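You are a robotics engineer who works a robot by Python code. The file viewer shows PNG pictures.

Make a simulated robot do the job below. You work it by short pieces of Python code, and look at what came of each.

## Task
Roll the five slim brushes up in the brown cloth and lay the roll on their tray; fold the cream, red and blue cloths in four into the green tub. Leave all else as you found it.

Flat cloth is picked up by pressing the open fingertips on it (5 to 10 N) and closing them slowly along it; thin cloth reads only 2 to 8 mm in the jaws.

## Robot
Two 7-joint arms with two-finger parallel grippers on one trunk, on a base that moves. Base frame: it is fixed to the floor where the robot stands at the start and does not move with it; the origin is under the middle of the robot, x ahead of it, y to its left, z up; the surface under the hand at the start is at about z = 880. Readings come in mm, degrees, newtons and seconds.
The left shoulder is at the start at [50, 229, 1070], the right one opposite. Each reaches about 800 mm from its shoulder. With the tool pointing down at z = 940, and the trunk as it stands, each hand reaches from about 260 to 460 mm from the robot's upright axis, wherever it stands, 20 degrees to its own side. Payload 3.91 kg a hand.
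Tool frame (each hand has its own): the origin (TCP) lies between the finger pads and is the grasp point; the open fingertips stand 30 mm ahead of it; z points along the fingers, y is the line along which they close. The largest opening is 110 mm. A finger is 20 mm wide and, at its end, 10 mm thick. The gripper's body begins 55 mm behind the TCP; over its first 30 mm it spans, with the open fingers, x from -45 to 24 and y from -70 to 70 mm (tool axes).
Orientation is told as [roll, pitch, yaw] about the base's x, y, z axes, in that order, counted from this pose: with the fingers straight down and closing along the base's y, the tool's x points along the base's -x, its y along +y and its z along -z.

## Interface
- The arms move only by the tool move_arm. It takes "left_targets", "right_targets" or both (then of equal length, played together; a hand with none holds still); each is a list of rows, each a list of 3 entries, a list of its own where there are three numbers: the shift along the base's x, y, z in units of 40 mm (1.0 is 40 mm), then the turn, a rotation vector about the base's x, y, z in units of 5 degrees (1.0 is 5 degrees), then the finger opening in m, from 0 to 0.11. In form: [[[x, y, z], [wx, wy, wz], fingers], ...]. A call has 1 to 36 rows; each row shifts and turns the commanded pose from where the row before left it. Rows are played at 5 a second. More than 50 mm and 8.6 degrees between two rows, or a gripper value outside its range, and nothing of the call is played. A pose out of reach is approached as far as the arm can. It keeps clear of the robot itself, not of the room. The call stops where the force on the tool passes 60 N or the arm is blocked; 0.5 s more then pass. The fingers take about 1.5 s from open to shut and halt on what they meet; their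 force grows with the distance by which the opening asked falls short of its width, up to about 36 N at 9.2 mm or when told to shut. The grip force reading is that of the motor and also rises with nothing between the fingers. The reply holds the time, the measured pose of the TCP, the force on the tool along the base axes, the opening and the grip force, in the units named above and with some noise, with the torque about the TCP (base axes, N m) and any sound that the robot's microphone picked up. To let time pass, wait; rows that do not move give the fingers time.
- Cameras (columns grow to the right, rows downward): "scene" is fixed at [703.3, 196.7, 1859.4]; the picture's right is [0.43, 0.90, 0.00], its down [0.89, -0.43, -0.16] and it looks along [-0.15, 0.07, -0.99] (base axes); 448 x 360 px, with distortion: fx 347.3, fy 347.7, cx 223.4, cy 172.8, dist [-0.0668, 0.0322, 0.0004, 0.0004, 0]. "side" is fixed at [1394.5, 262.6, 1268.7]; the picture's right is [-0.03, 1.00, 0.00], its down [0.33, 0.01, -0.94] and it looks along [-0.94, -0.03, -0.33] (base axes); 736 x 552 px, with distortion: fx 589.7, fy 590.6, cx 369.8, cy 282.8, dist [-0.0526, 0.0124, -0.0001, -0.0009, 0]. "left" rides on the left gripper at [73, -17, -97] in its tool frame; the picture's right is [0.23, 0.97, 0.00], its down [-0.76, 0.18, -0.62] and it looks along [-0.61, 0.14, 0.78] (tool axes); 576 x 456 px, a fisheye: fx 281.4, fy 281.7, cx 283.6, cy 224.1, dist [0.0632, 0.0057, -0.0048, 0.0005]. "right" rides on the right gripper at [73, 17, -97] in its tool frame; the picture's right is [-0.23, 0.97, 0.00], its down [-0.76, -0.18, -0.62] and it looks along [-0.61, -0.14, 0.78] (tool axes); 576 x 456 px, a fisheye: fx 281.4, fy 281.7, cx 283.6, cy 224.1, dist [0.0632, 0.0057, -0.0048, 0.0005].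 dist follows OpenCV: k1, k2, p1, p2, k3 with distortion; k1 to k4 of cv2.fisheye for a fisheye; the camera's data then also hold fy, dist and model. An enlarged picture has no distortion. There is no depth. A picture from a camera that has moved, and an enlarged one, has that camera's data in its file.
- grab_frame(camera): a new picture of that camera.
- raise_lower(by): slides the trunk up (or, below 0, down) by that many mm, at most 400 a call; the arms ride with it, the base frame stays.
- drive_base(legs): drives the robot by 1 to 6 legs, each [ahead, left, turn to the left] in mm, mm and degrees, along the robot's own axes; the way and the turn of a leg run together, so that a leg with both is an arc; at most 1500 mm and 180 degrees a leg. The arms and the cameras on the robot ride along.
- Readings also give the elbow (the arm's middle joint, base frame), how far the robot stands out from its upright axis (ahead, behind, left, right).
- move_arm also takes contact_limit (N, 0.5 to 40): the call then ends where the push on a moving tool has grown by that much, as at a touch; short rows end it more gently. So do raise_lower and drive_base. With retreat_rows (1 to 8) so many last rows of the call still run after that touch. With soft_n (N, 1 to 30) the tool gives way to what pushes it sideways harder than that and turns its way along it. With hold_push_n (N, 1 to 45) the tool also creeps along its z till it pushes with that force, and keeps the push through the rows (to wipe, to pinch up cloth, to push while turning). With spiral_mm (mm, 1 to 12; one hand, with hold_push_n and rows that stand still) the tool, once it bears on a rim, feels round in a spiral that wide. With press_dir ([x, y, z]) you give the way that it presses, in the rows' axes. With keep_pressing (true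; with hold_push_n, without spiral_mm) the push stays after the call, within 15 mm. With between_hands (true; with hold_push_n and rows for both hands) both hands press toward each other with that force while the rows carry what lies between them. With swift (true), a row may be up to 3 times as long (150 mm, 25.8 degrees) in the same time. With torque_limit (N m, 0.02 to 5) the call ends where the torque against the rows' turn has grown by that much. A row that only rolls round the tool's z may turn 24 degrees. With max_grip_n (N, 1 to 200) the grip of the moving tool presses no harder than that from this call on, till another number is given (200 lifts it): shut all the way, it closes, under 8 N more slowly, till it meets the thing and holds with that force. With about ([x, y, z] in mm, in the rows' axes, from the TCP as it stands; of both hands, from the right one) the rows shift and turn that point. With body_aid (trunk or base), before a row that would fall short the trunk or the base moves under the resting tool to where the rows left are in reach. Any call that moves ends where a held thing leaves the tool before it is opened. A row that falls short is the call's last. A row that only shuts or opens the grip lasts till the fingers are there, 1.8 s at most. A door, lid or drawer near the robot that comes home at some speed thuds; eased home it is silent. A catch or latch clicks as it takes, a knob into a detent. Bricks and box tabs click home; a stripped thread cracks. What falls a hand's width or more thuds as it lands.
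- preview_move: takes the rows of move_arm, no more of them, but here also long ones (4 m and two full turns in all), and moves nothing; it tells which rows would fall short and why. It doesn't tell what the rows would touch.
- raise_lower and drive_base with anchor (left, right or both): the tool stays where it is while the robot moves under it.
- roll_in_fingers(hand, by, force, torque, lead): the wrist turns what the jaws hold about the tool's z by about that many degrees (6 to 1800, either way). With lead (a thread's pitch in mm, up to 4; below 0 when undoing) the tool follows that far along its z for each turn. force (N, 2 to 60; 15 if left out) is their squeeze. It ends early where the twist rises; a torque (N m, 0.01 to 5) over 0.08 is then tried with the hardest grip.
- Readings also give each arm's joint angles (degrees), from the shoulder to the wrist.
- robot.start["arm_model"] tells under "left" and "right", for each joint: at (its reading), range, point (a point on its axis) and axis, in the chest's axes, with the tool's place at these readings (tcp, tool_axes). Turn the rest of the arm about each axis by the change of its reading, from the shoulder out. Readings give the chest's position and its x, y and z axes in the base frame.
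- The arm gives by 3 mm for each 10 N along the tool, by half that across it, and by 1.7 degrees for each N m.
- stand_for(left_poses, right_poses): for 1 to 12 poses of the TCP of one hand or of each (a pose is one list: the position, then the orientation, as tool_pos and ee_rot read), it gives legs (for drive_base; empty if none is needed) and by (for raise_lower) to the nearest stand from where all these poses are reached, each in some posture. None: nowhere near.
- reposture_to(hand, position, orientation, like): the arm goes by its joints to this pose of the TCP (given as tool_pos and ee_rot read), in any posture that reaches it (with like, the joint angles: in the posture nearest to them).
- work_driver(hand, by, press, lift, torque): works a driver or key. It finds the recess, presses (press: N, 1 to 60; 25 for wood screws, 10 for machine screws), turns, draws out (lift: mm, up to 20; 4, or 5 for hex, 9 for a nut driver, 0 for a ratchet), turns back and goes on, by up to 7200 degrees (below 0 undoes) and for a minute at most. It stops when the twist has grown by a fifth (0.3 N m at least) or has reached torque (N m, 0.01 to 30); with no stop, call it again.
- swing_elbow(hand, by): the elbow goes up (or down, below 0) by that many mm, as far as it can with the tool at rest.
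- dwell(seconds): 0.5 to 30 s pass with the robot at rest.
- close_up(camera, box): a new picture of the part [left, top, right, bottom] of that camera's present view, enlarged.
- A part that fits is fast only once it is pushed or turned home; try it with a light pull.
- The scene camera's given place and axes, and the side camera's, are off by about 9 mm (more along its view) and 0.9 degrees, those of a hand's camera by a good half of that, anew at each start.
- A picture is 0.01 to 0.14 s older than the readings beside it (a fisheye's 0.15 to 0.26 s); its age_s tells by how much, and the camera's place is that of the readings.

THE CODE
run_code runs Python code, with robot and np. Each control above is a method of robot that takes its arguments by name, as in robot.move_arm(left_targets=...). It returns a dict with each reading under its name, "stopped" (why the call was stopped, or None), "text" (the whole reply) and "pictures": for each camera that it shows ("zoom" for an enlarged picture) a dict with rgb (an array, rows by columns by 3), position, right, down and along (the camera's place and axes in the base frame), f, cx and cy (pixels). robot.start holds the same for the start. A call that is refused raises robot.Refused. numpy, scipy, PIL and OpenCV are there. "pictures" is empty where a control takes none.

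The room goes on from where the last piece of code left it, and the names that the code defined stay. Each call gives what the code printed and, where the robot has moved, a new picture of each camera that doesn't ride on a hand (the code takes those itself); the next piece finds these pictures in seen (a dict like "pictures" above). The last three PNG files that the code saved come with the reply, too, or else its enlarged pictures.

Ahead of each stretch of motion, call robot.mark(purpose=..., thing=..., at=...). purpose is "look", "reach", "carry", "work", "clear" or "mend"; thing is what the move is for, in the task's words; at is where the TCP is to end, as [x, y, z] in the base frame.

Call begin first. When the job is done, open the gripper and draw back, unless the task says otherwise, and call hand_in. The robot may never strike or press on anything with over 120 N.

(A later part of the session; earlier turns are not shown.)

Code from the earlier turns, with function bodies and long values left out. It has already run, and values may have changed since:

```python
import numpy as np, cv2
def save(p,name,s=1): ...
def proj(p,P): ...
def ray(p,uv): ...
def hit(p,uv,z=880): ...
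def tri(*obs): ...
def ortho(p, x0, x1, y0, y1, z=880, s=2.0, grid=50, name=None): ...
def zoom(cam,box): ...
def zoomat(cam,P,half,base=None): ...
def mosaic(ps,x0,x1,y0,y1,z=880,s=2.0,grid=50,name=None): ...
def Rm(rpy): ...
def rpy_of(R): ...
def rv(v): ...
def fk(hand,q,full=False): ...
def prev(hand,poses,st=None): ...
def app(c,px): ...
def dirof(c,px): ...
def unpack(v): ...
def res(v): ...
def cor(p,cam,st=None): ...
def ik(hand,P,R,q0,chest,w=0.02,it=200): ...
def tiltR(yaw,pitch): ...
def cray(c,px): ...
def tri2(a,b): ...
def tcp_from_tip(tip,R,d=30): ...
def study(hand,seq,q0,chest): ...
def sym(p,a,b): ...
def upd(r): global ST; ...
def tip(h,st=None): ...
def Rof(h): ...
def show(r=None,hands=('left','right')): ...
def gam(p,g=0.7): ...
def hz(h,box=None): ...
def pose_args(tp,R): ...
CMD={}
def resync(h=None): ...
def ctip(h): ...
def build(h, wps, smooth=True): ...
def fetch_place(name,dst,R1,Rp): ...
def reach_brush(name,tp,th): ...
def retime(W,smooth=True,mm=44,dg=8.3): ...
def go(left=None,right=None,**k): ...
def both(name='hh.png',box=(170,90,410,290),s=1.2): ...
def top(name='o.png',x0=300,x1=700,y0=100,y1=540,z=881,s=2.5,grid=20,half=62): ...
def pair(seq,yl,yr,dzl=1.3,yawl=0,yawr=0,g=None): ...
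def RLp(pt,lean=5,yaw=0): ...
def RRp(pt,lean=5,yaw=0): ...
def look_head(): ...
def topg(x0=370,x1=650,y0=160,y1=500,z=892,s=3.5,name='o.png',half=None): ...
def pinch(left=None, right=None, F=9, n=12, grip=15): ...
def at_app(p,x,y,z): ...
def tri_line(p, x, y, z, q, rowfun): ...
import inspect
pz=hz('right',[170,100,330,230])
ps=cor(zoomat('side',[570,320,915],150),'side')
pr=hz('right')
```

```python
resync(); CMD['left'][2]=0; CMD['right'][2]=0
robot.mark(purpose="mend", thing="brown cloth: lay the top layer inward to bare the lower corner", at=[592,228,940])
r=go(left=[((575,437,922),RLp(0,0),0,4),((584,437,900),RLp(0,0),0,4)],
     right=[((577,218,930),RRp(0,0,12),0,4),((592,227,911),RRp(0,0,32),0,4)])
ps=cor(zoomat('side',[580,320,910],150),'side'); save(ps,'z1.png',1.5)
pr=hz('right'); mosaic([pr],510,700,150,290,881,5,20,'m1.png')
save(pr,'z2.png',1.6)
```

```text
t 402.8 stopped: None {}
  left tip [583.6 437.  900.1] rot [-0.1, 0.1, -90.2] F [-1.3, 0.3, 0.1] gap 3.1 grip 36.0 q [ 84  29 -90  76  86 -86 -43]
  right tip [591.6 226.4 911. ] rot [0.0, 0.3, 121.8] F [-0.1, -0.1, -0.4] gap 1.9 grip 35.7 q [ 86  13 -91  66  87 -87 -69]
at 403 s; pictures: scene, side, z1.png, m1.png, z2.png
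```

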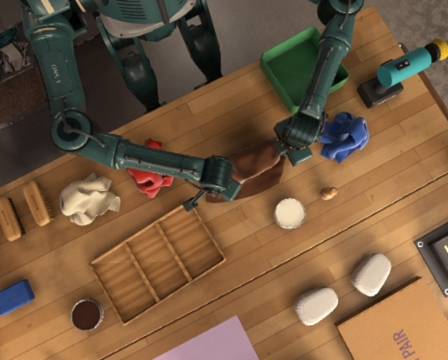

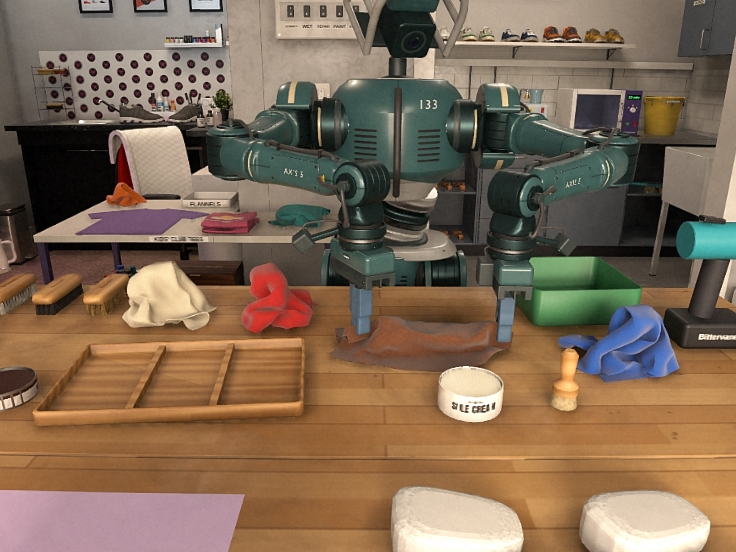

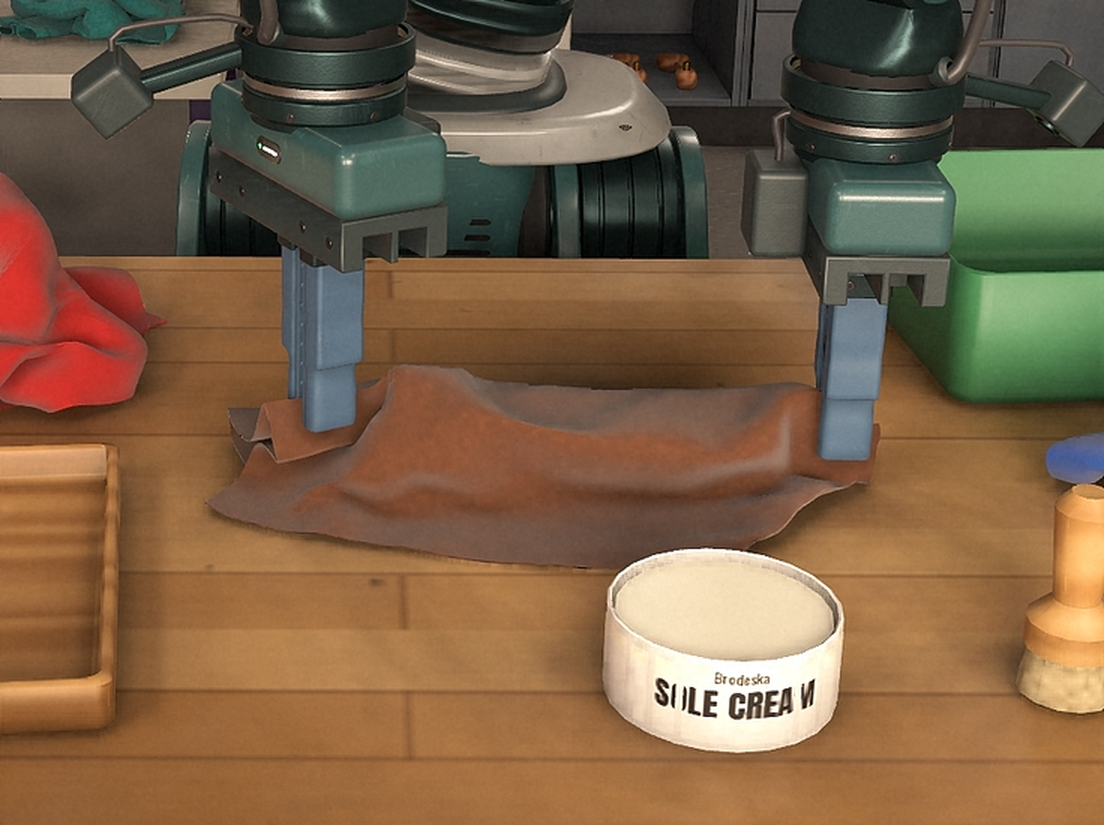

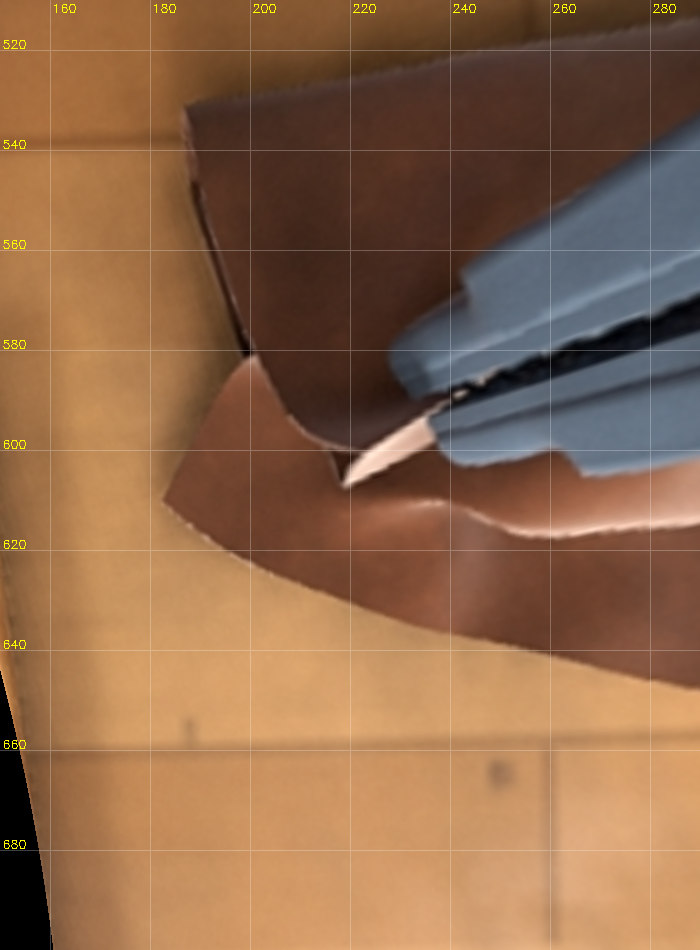

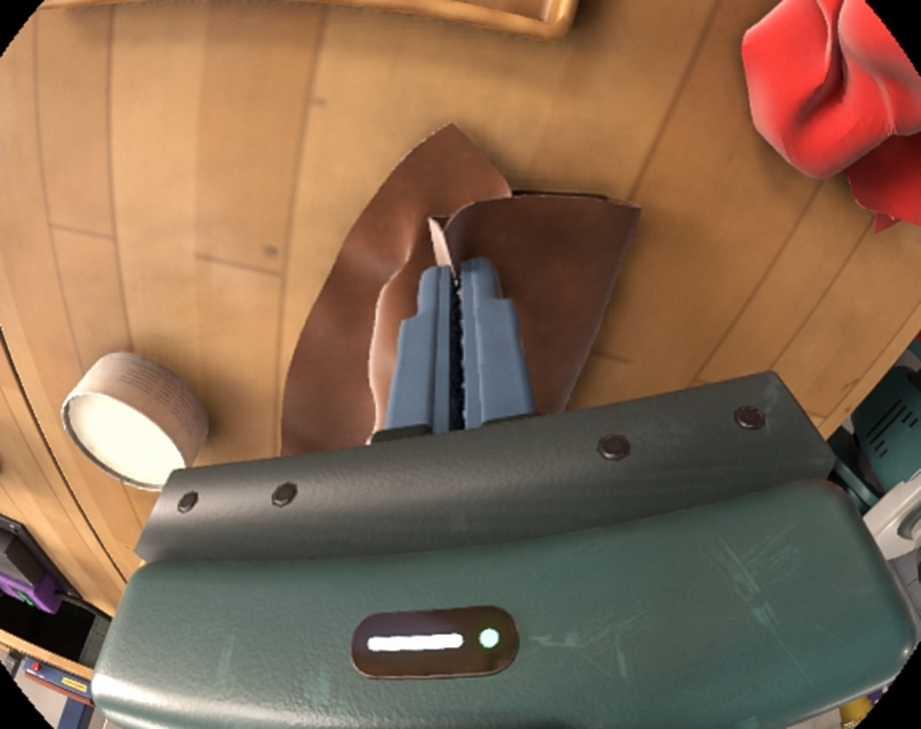

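```python
robot.mark(purpose="mend", thing="brown cloth: let go of the top layer", at=[590,205,970])
r=go(right=[((575,218,926),RRp(0,0,15),0,3),((572,216,929),RRp(0,0,10),22,2),((578,208,955),RRp(0,0,0),22,3),((600,197,935),RRp(0,0,0),6,3)])
ps=cor(zoomat('side',[580,260,910],110),'side'); save(ps,'z1.png',1.5)
pr=hz('right'); mosaic([pr],510,700,150,290,881,5,20,'m1.png')
save(pr,'z2.png',1.6)
```

```text
t 405.6 stopped: None {}
  right tip [599.8 196.7 935.3] rot [0.1, 0.1, 89.9] F [-0.1, 0.0, -0.2] gap 5.3 grip 0.0 q [ 89  16 -90  66  89 -89 -40]
at 406 s; pictures: scene, side, z1.png, m1.png, z2.png
```

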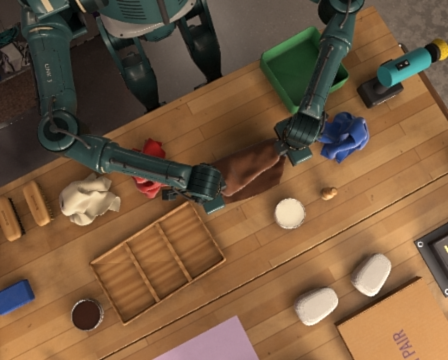

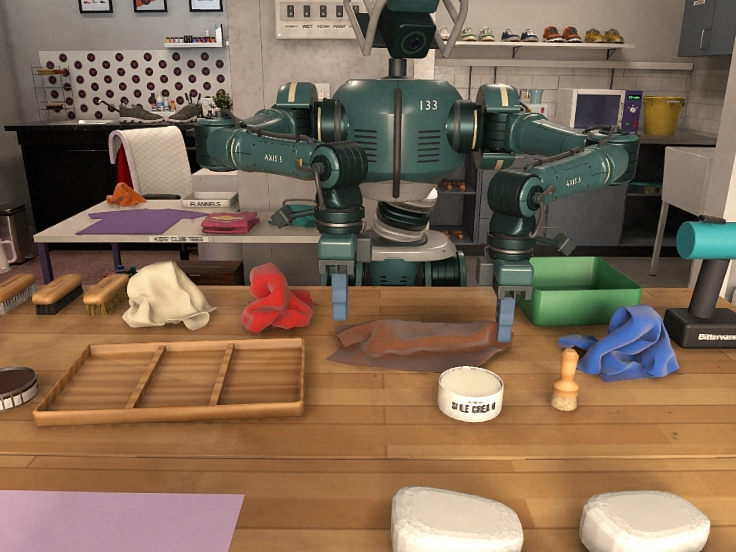

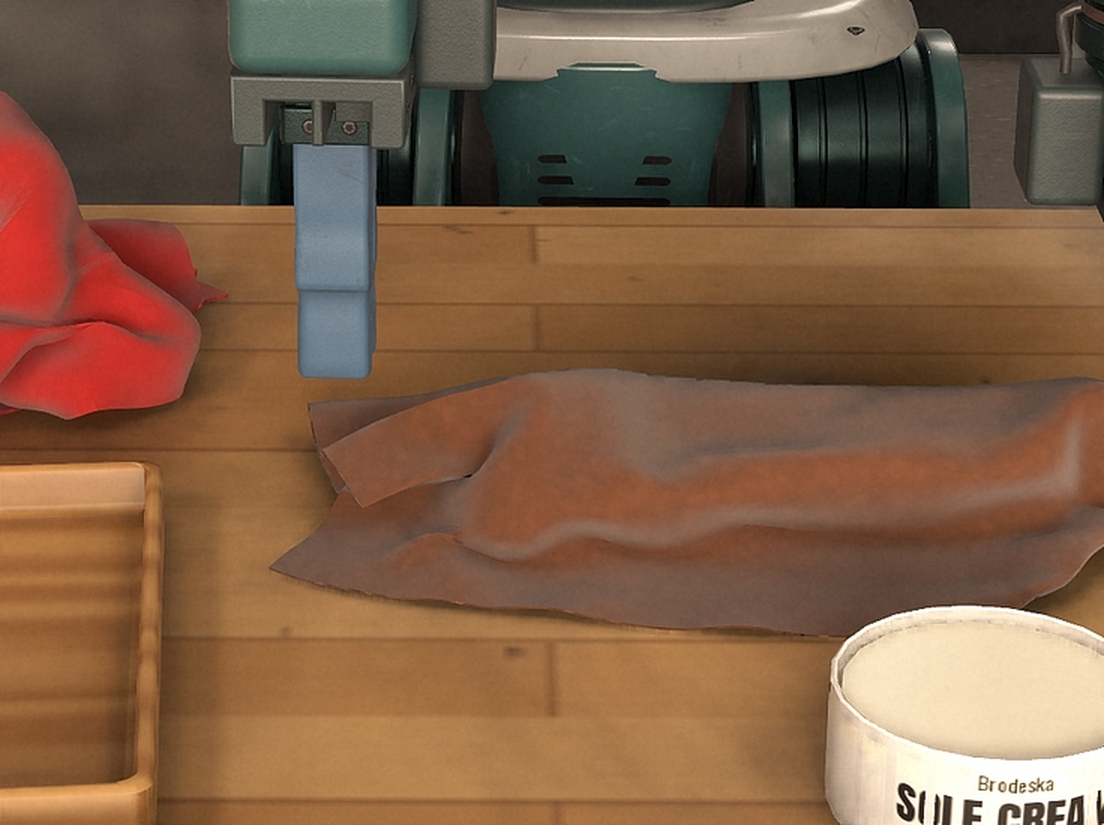

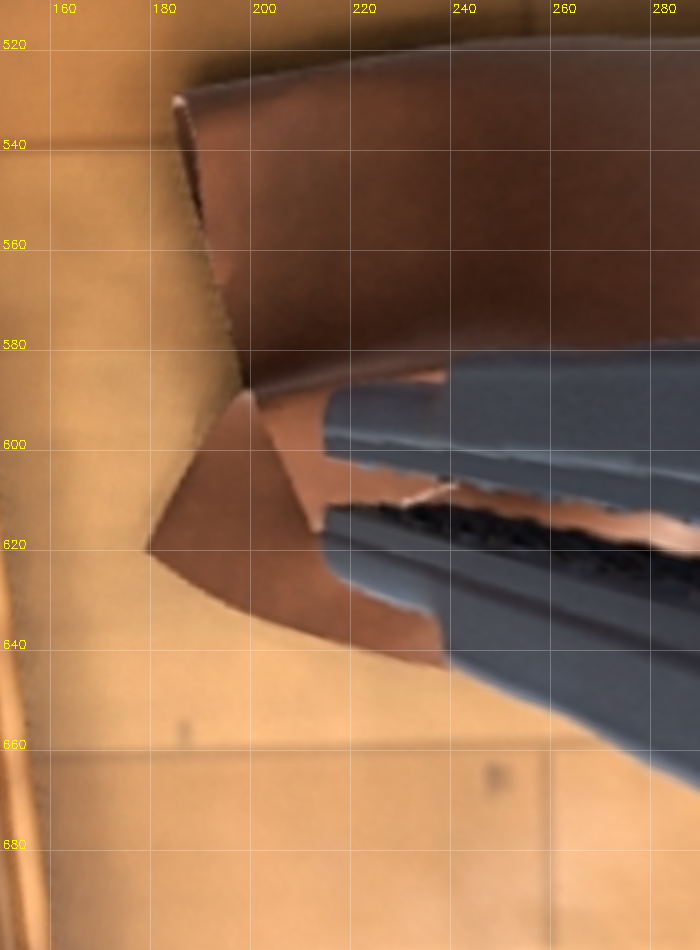

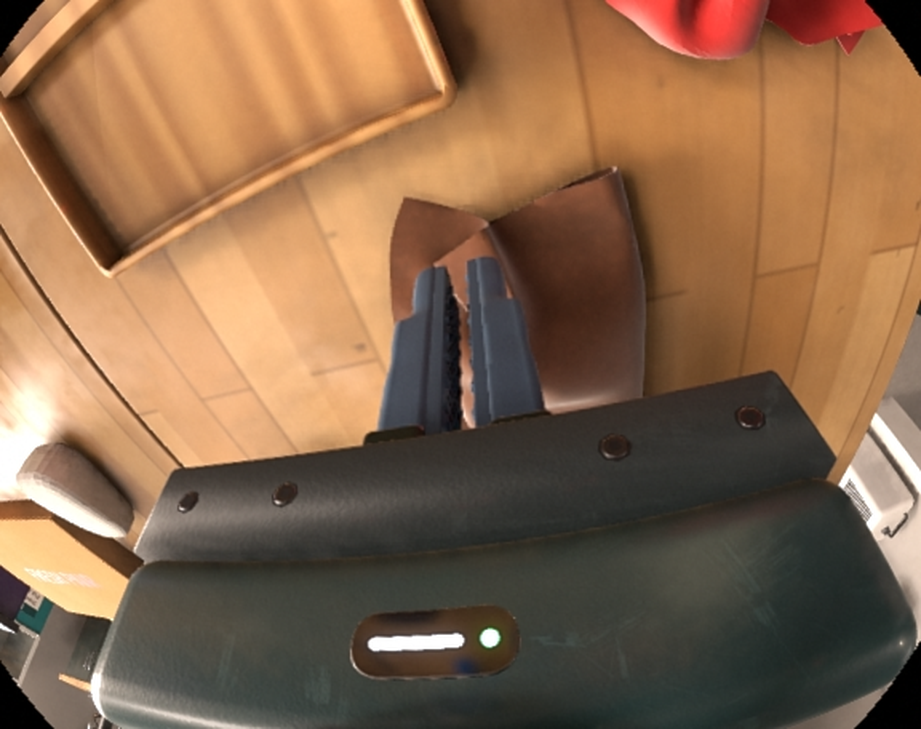

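```python
robot.mark(purpose="mend", thing="brown cloth: draw the tail's corner forward and inward", at=[676,260,911])
r=go(right=[((614,193,900),RRp(-3,0),4,3),((618,193,884),RRp(-3,0),4,3)],quiet=True)
r=go(right=[(None,None,4,3)],hold_push_n=3,check=False,quiet=True)
p=ctip('right')
r=go(right=[((655,197,p[2]),RRp(-4,0),4,5),((678,222,p[2]),RRp(-5,0,8),4,5),((678,260,p[2]),RRp(-5,0,20),4,5)],hold_push_n=3,check=False)
ps=cor(zoomat('side',[600,260,910],110),'side'); save(ps,'z1.png',1.5)
pr=hz('right'); mosaic([pr],510,710,150,290,881,5,20,'m1.png')
topg(480,720,150,470,885,3.2)
```

```text
t 413.1 stopped: None {}
  right tip [677.7 259.6 879.8] rot [-5.0, 0.1, 110.5] F [0.2, -0.9, 2.6] gap 4.1 grip 0.1 q [ 83 -14 -88  12  84 -79 -85]
at 415 s; pictures: scene, side, z1.png, m1.png, o.png
```

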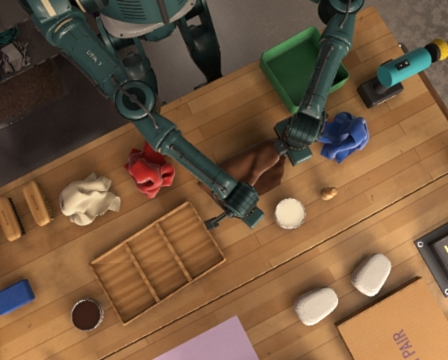

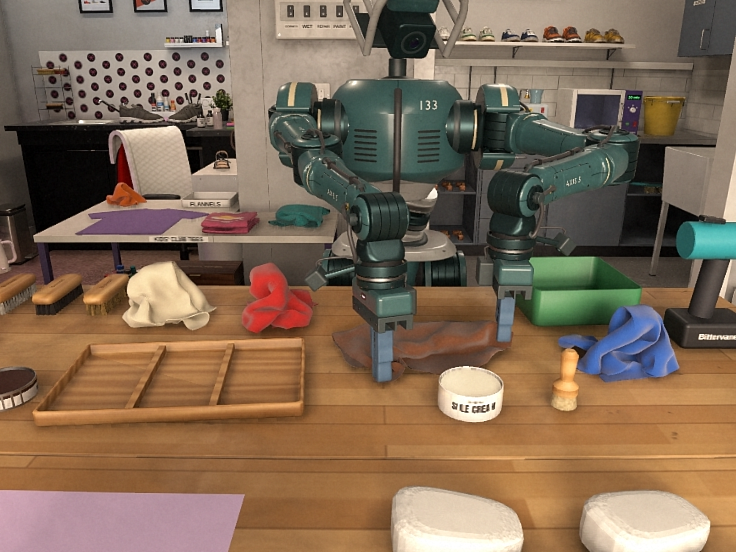

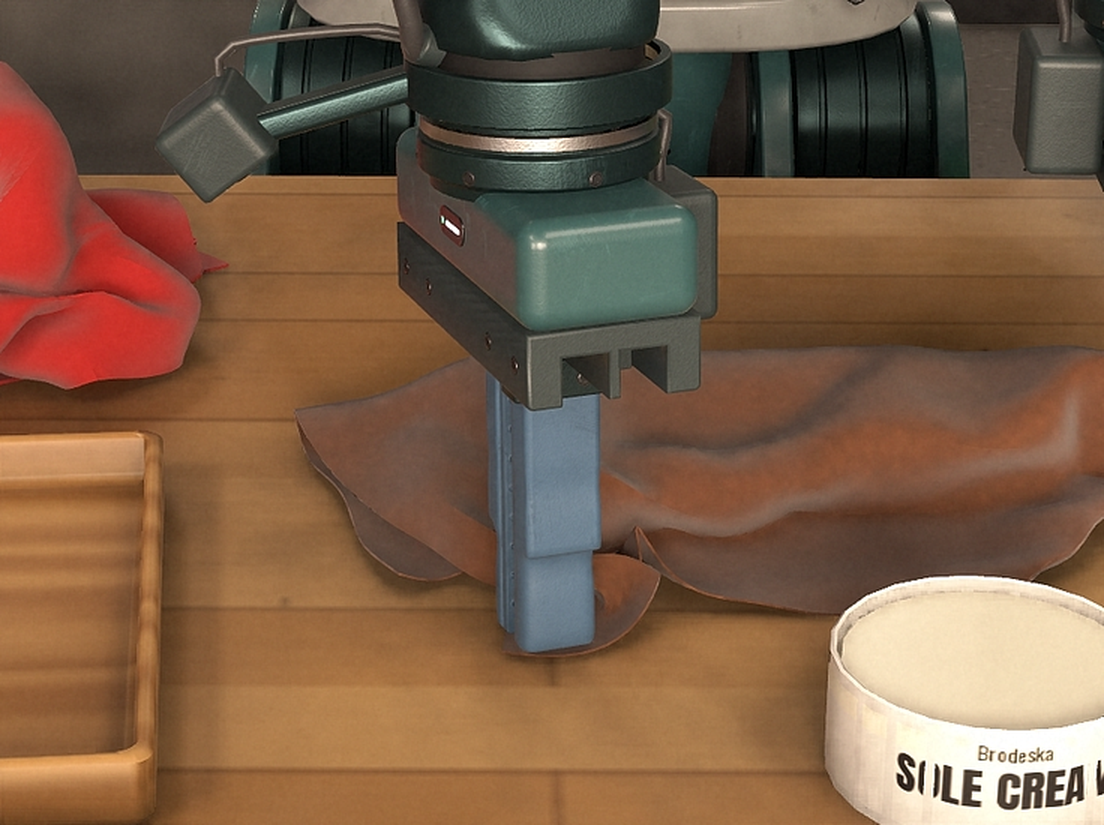

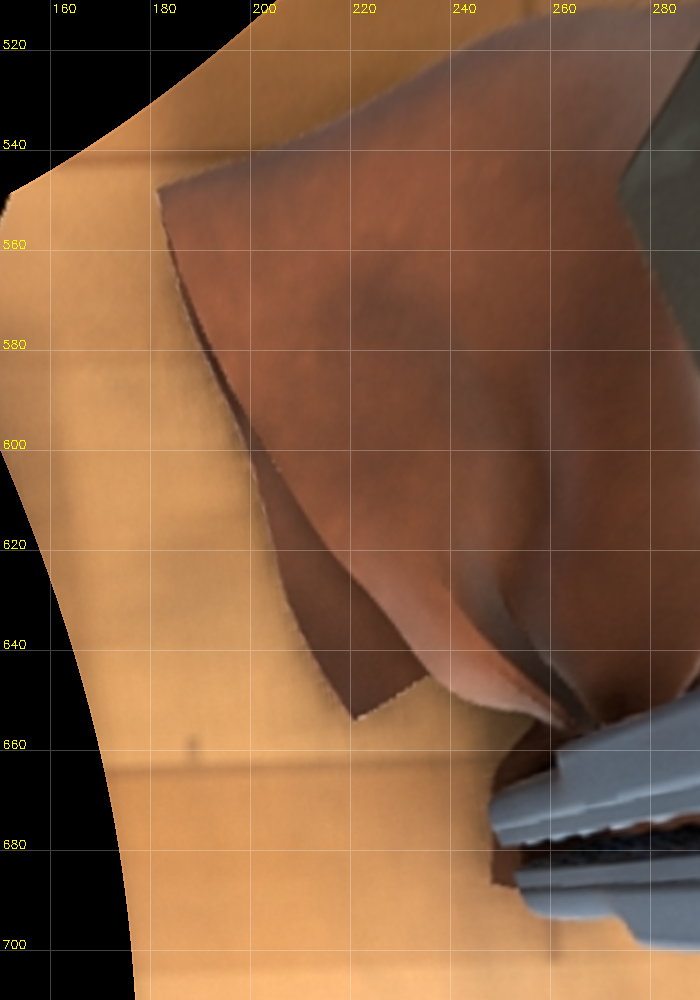

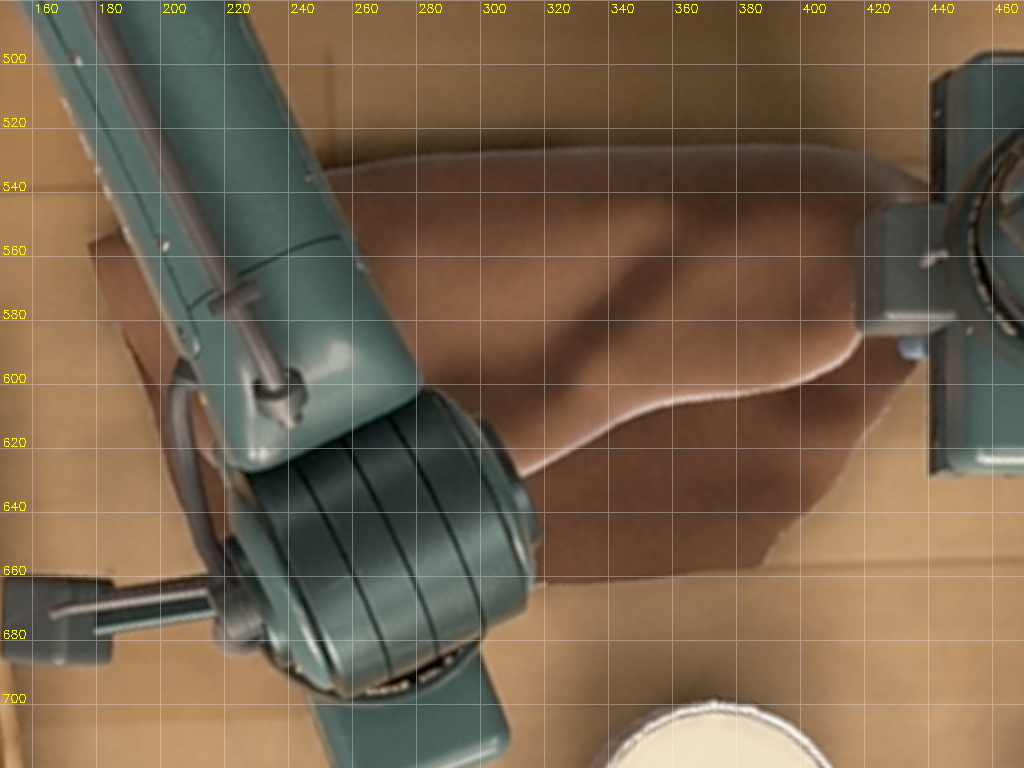

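```python
resync('right'); CMD['right'][2]=4
robot.mark(purpose="reach", thing="brown cloth: both layers at the roll's right end", at=[617,217,945])
r=go(right=[((670,254,905),RRp(-7,0,22),12,3),((640,230,930),RRp(-3,0,26),42,3),((617,217,915),RRp(0,0,27),44,3)])
ps=cor(zoomat('side',[600,260,910],110),'side'); save(ps,'z1.png',1.5)
pr=hz('right'); mosaic([pr],530,710,160,290,882,5.5,10,'m1.png')
save(pr,'z2.png',1.6)
```

```text
t 417.1 stopped: None {}
  right tip [617.4 217.5 914.4] rot [-0.4, -0.2, 116.7] F [0.0, 0.1, -0.3] gap 44.9 grip 0.0 q [ 85  11 -87  57  84 -89 -70]
at 417 s; pictures: scene, side, z1.png, m1.png, z2.png
```

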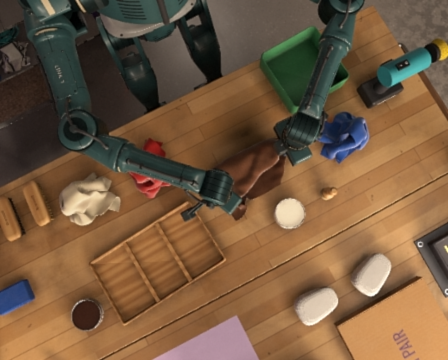

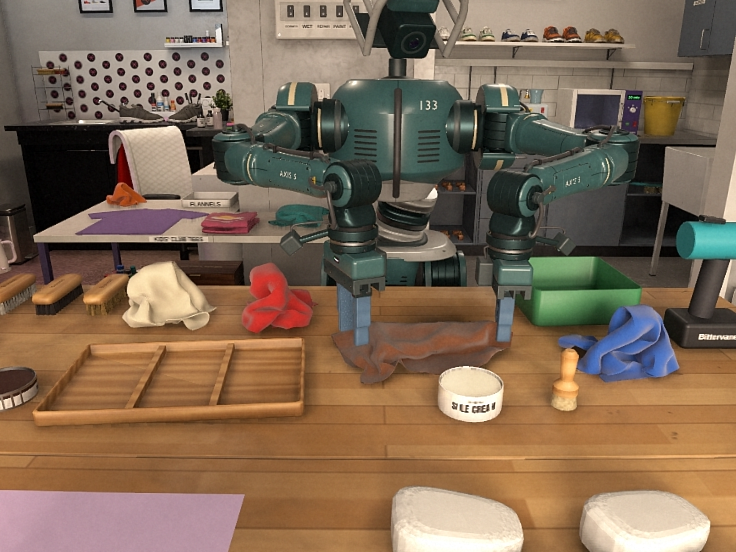

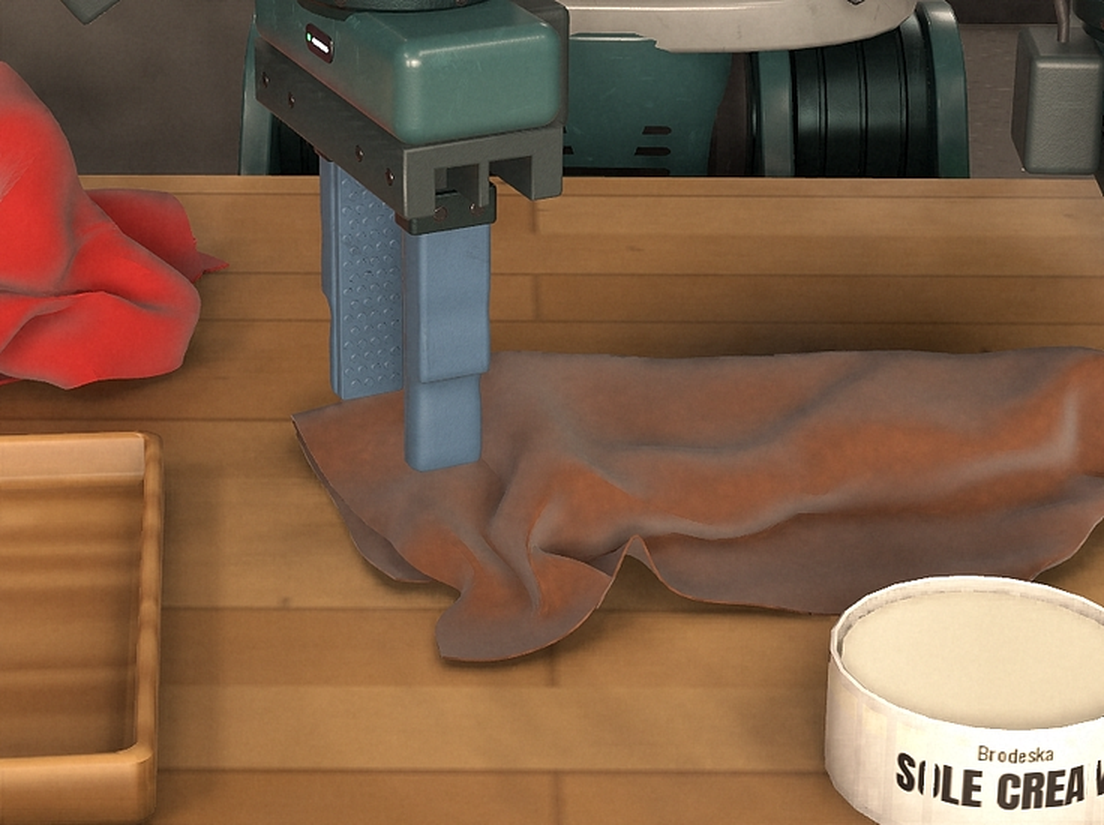

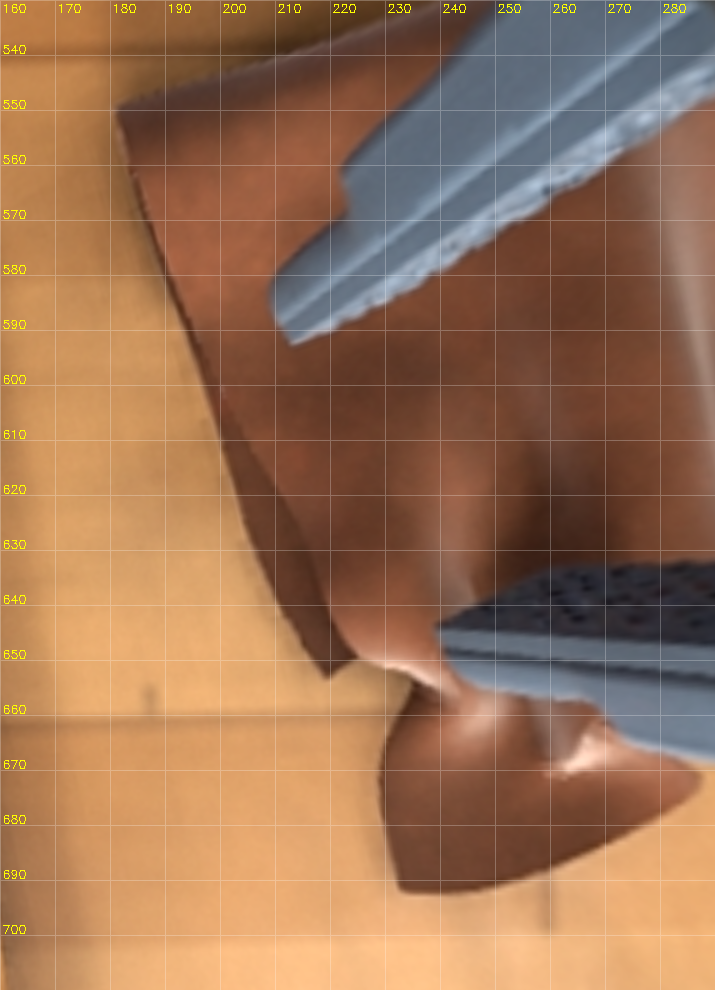

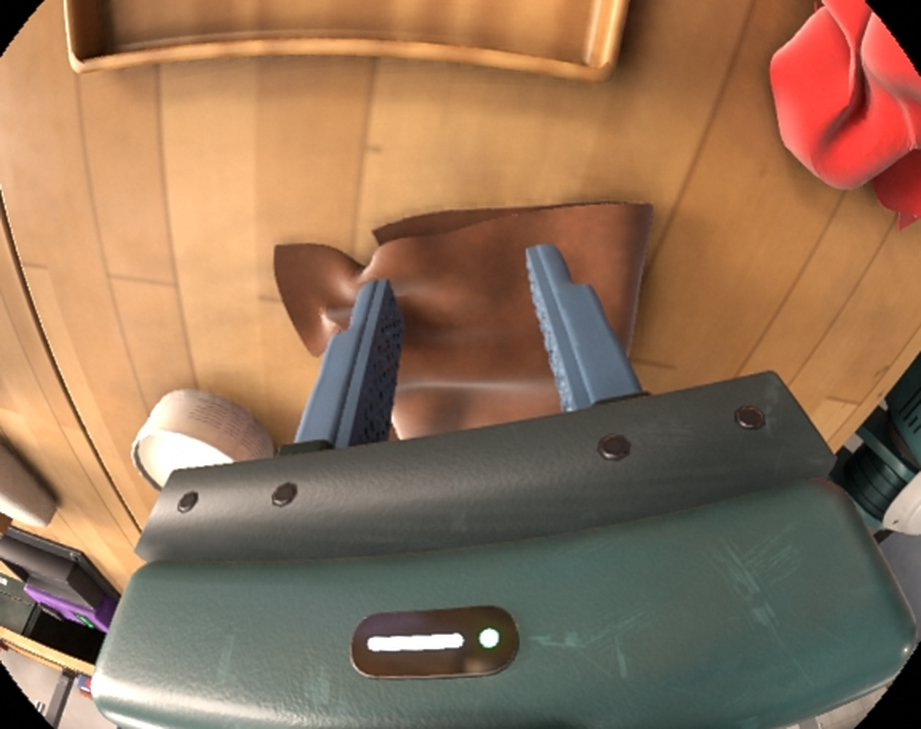

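```python
pinch(right=((617,211.5),RRp(0,0,20),46,(-17,-6)), F=10)
resync('right'); CMD['right'][2]=0
r=go(right=[((597,207,890),RRp(0,0,16),0,2),((592,208,912),RRp(0,0,8),0,4)])
save(cor(zoomat('side',[590,205,905],50),'side'),'z1.png',1.3)
save(hz('right',[150,80,350,240]),'z3.png',1.5)
```

```text
t 422.5 stopped: None {}
  right tip [601.9 206.7 879.9] rot [-0.2, 0.1, 110.1] F [2.7, 0.8, 10.3] gap 2.7 grip 35.8 q [ 82  14 -89  63  84 -85 -61]
t 424.3 stopped: None {}
  right tip [590.6 206.5 906.7] rot [0.5, -0.2, 97.9] F [0.0, 0.1, -0.7] gap 2.7 grip 36.1 q [ 84  16 -87  67  84 -89 -46]
at 424 s; pictures: scene, side, z1.png, z3.png
```

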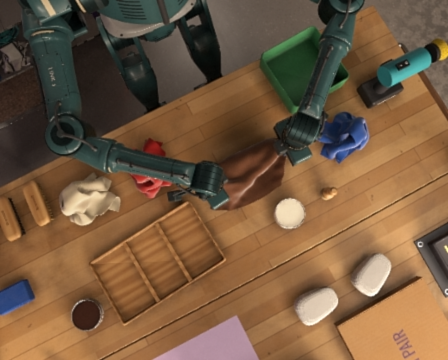

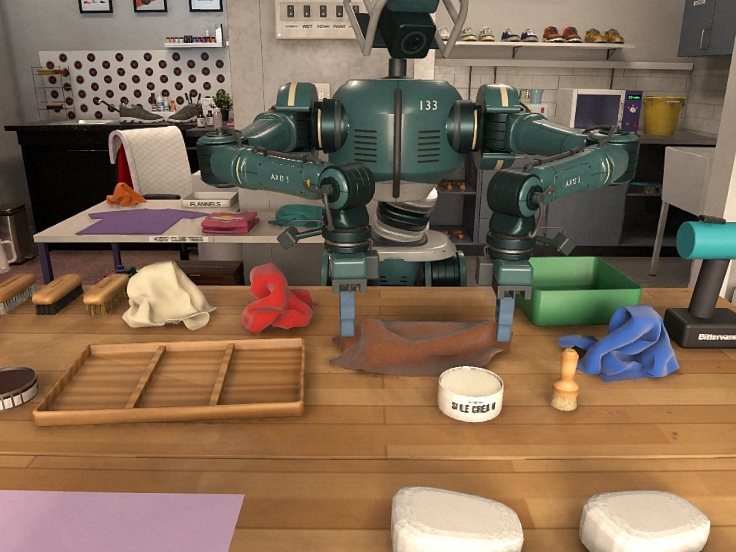

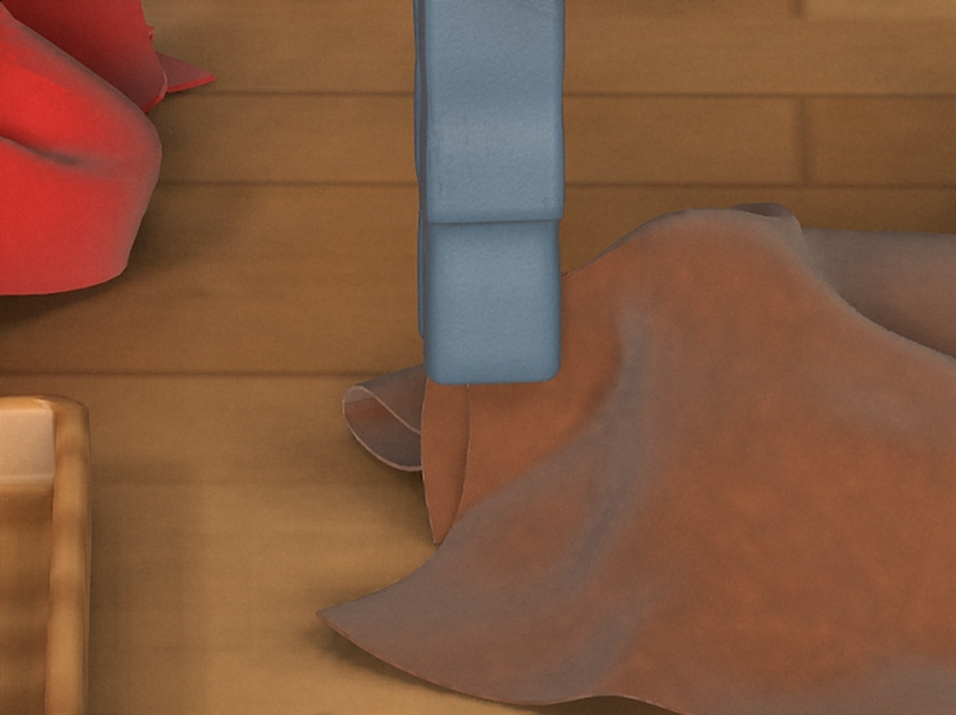

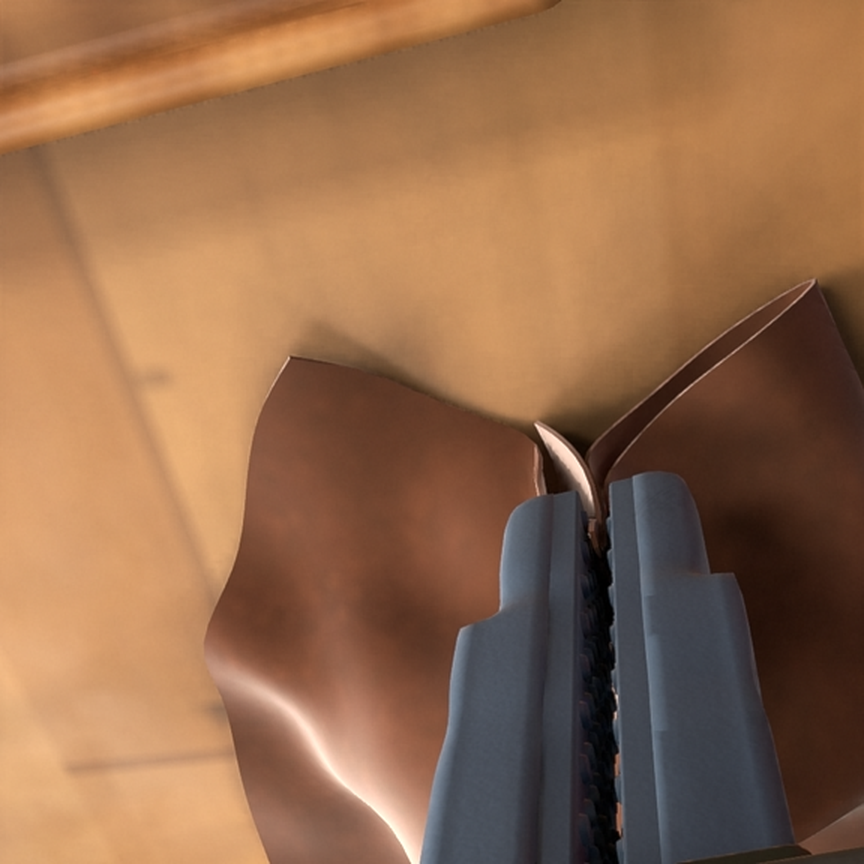

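```python
resync(); CMD['left'][2]=0; CMD['right'][2]=0
robot.mark(purpose="carry", thing="brush roll: lift by its closed seam", at=[615,322,965])
r=go(left=[((608,440,908),RLp(0,0),0,4),((618,442,932),RLp(0,0),0,5)],
     right=[((614,202,910),RRp(0,0,3),0,4),((622,199,932),RRp(0,0,0),0,5)])
ps=cor(zoomat('side',[600,320,915],150),'side'); save(ps,'z1.png',1.5)
topg(500,720,150,470,890,3.2)
both()
```

```text
t 426.6 stopped: None {}
  left tip [618.4 441.6 931.8] rot [-0.2, 0.1, -89.7] F [-0.9, -0.8, -0.4] gap 3.1 grip 36.3 q [ 88  25 -89  65  88 -89 -50]
  right tip [621.6 199.6 932.1] rot [-0.2, 0.2, 89.9] F [0.2, 0.9, -0.9] gap 2.7 grip 35.5 q [ 86  13 -85  58  84 -91 -45]
at 427 s; pictures: scene, side, z1.png, o.png, hh.png
```

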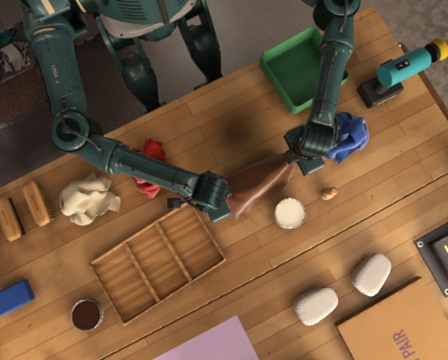

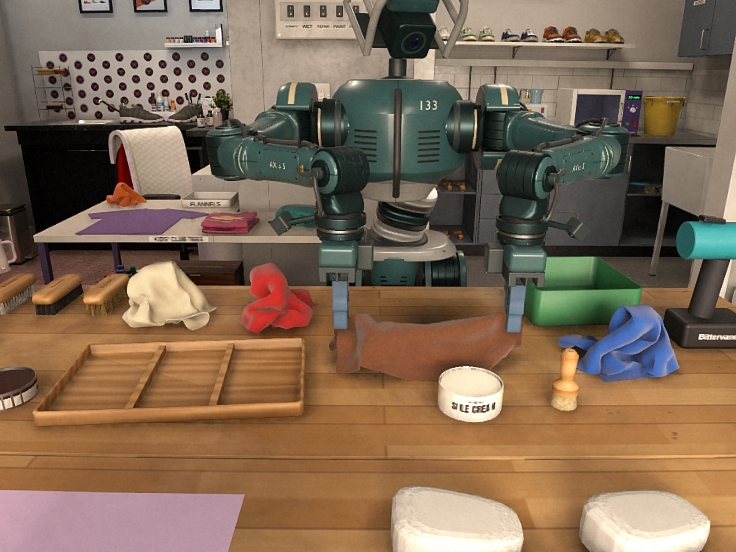

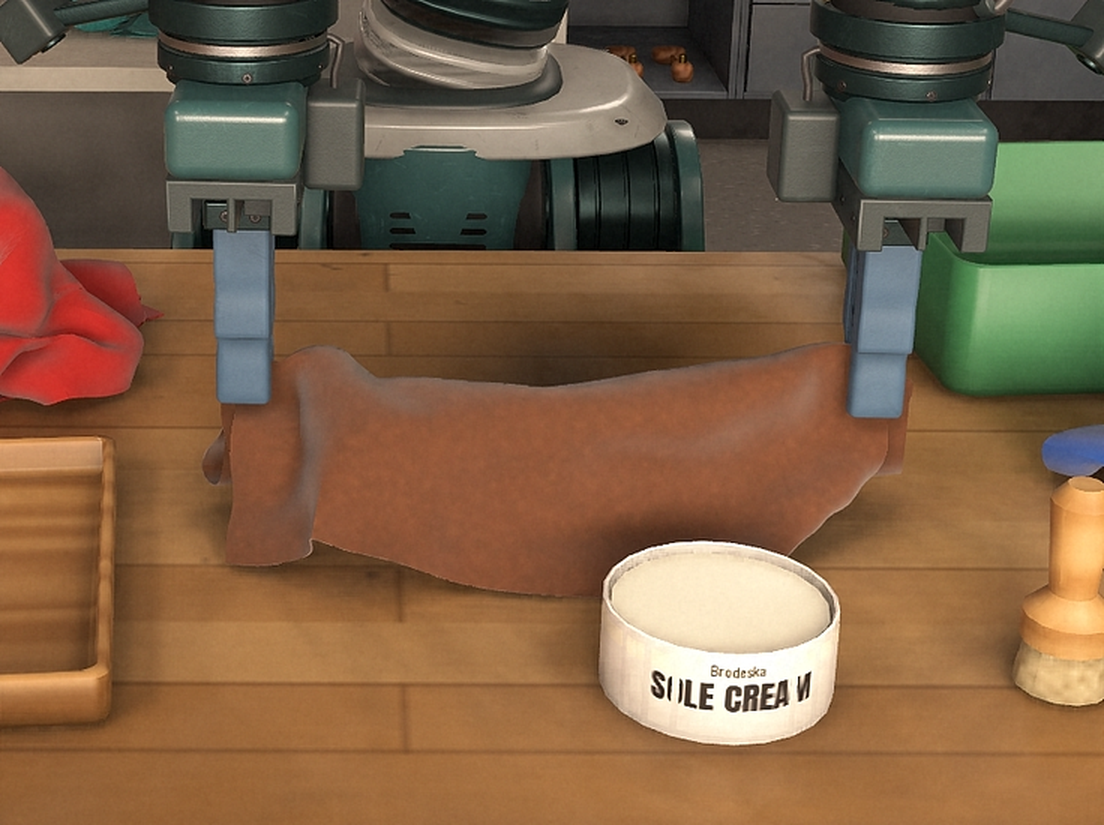

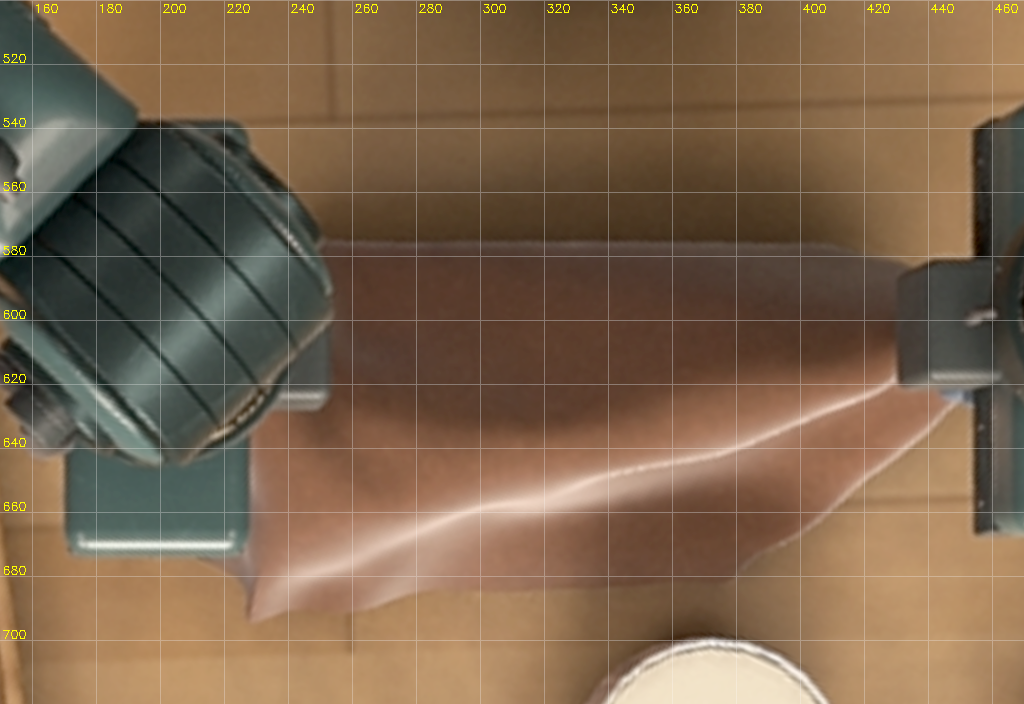

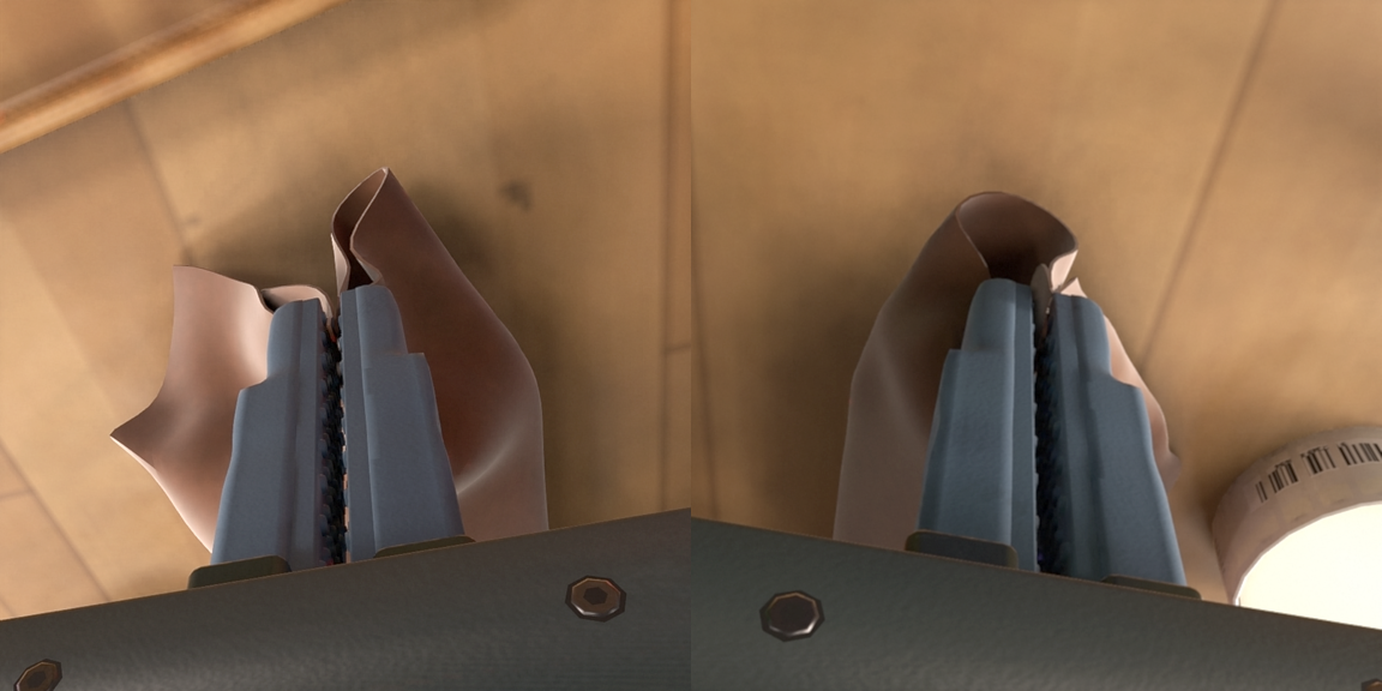

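```python
r=go(left=[((616,443,965),RLp(0,0),0,6)], right=[((618,197,965),RRp(0,0,0),0,6)])
ps=cor(zoomat('side',[610,320,925],150),'side'); save(ps,'z1.png',1.5)
topg(500,720,150,470,910,3.2)
both()
```

```text
t 428.8 stopped: None {}
  left tip [616.  442.7 965.1] rot [-0.2, 0.0, -89.7] F [-1.0, -1.4, -0.4] gap 3.1 grip 36.4 q [ 91  25 -88  66  90 -93 -49]
  right tip [617.9 197.8 964.6] rot [-0.2, 0.1, 90.0] F [-0.4, 1.9, -0.9] gap 2.7 grip 36.2 q [ 90  14 -85  59  87 -94 -44]
at 429 s; pictures: scene, side, z1.png, o.png, hh.png
```

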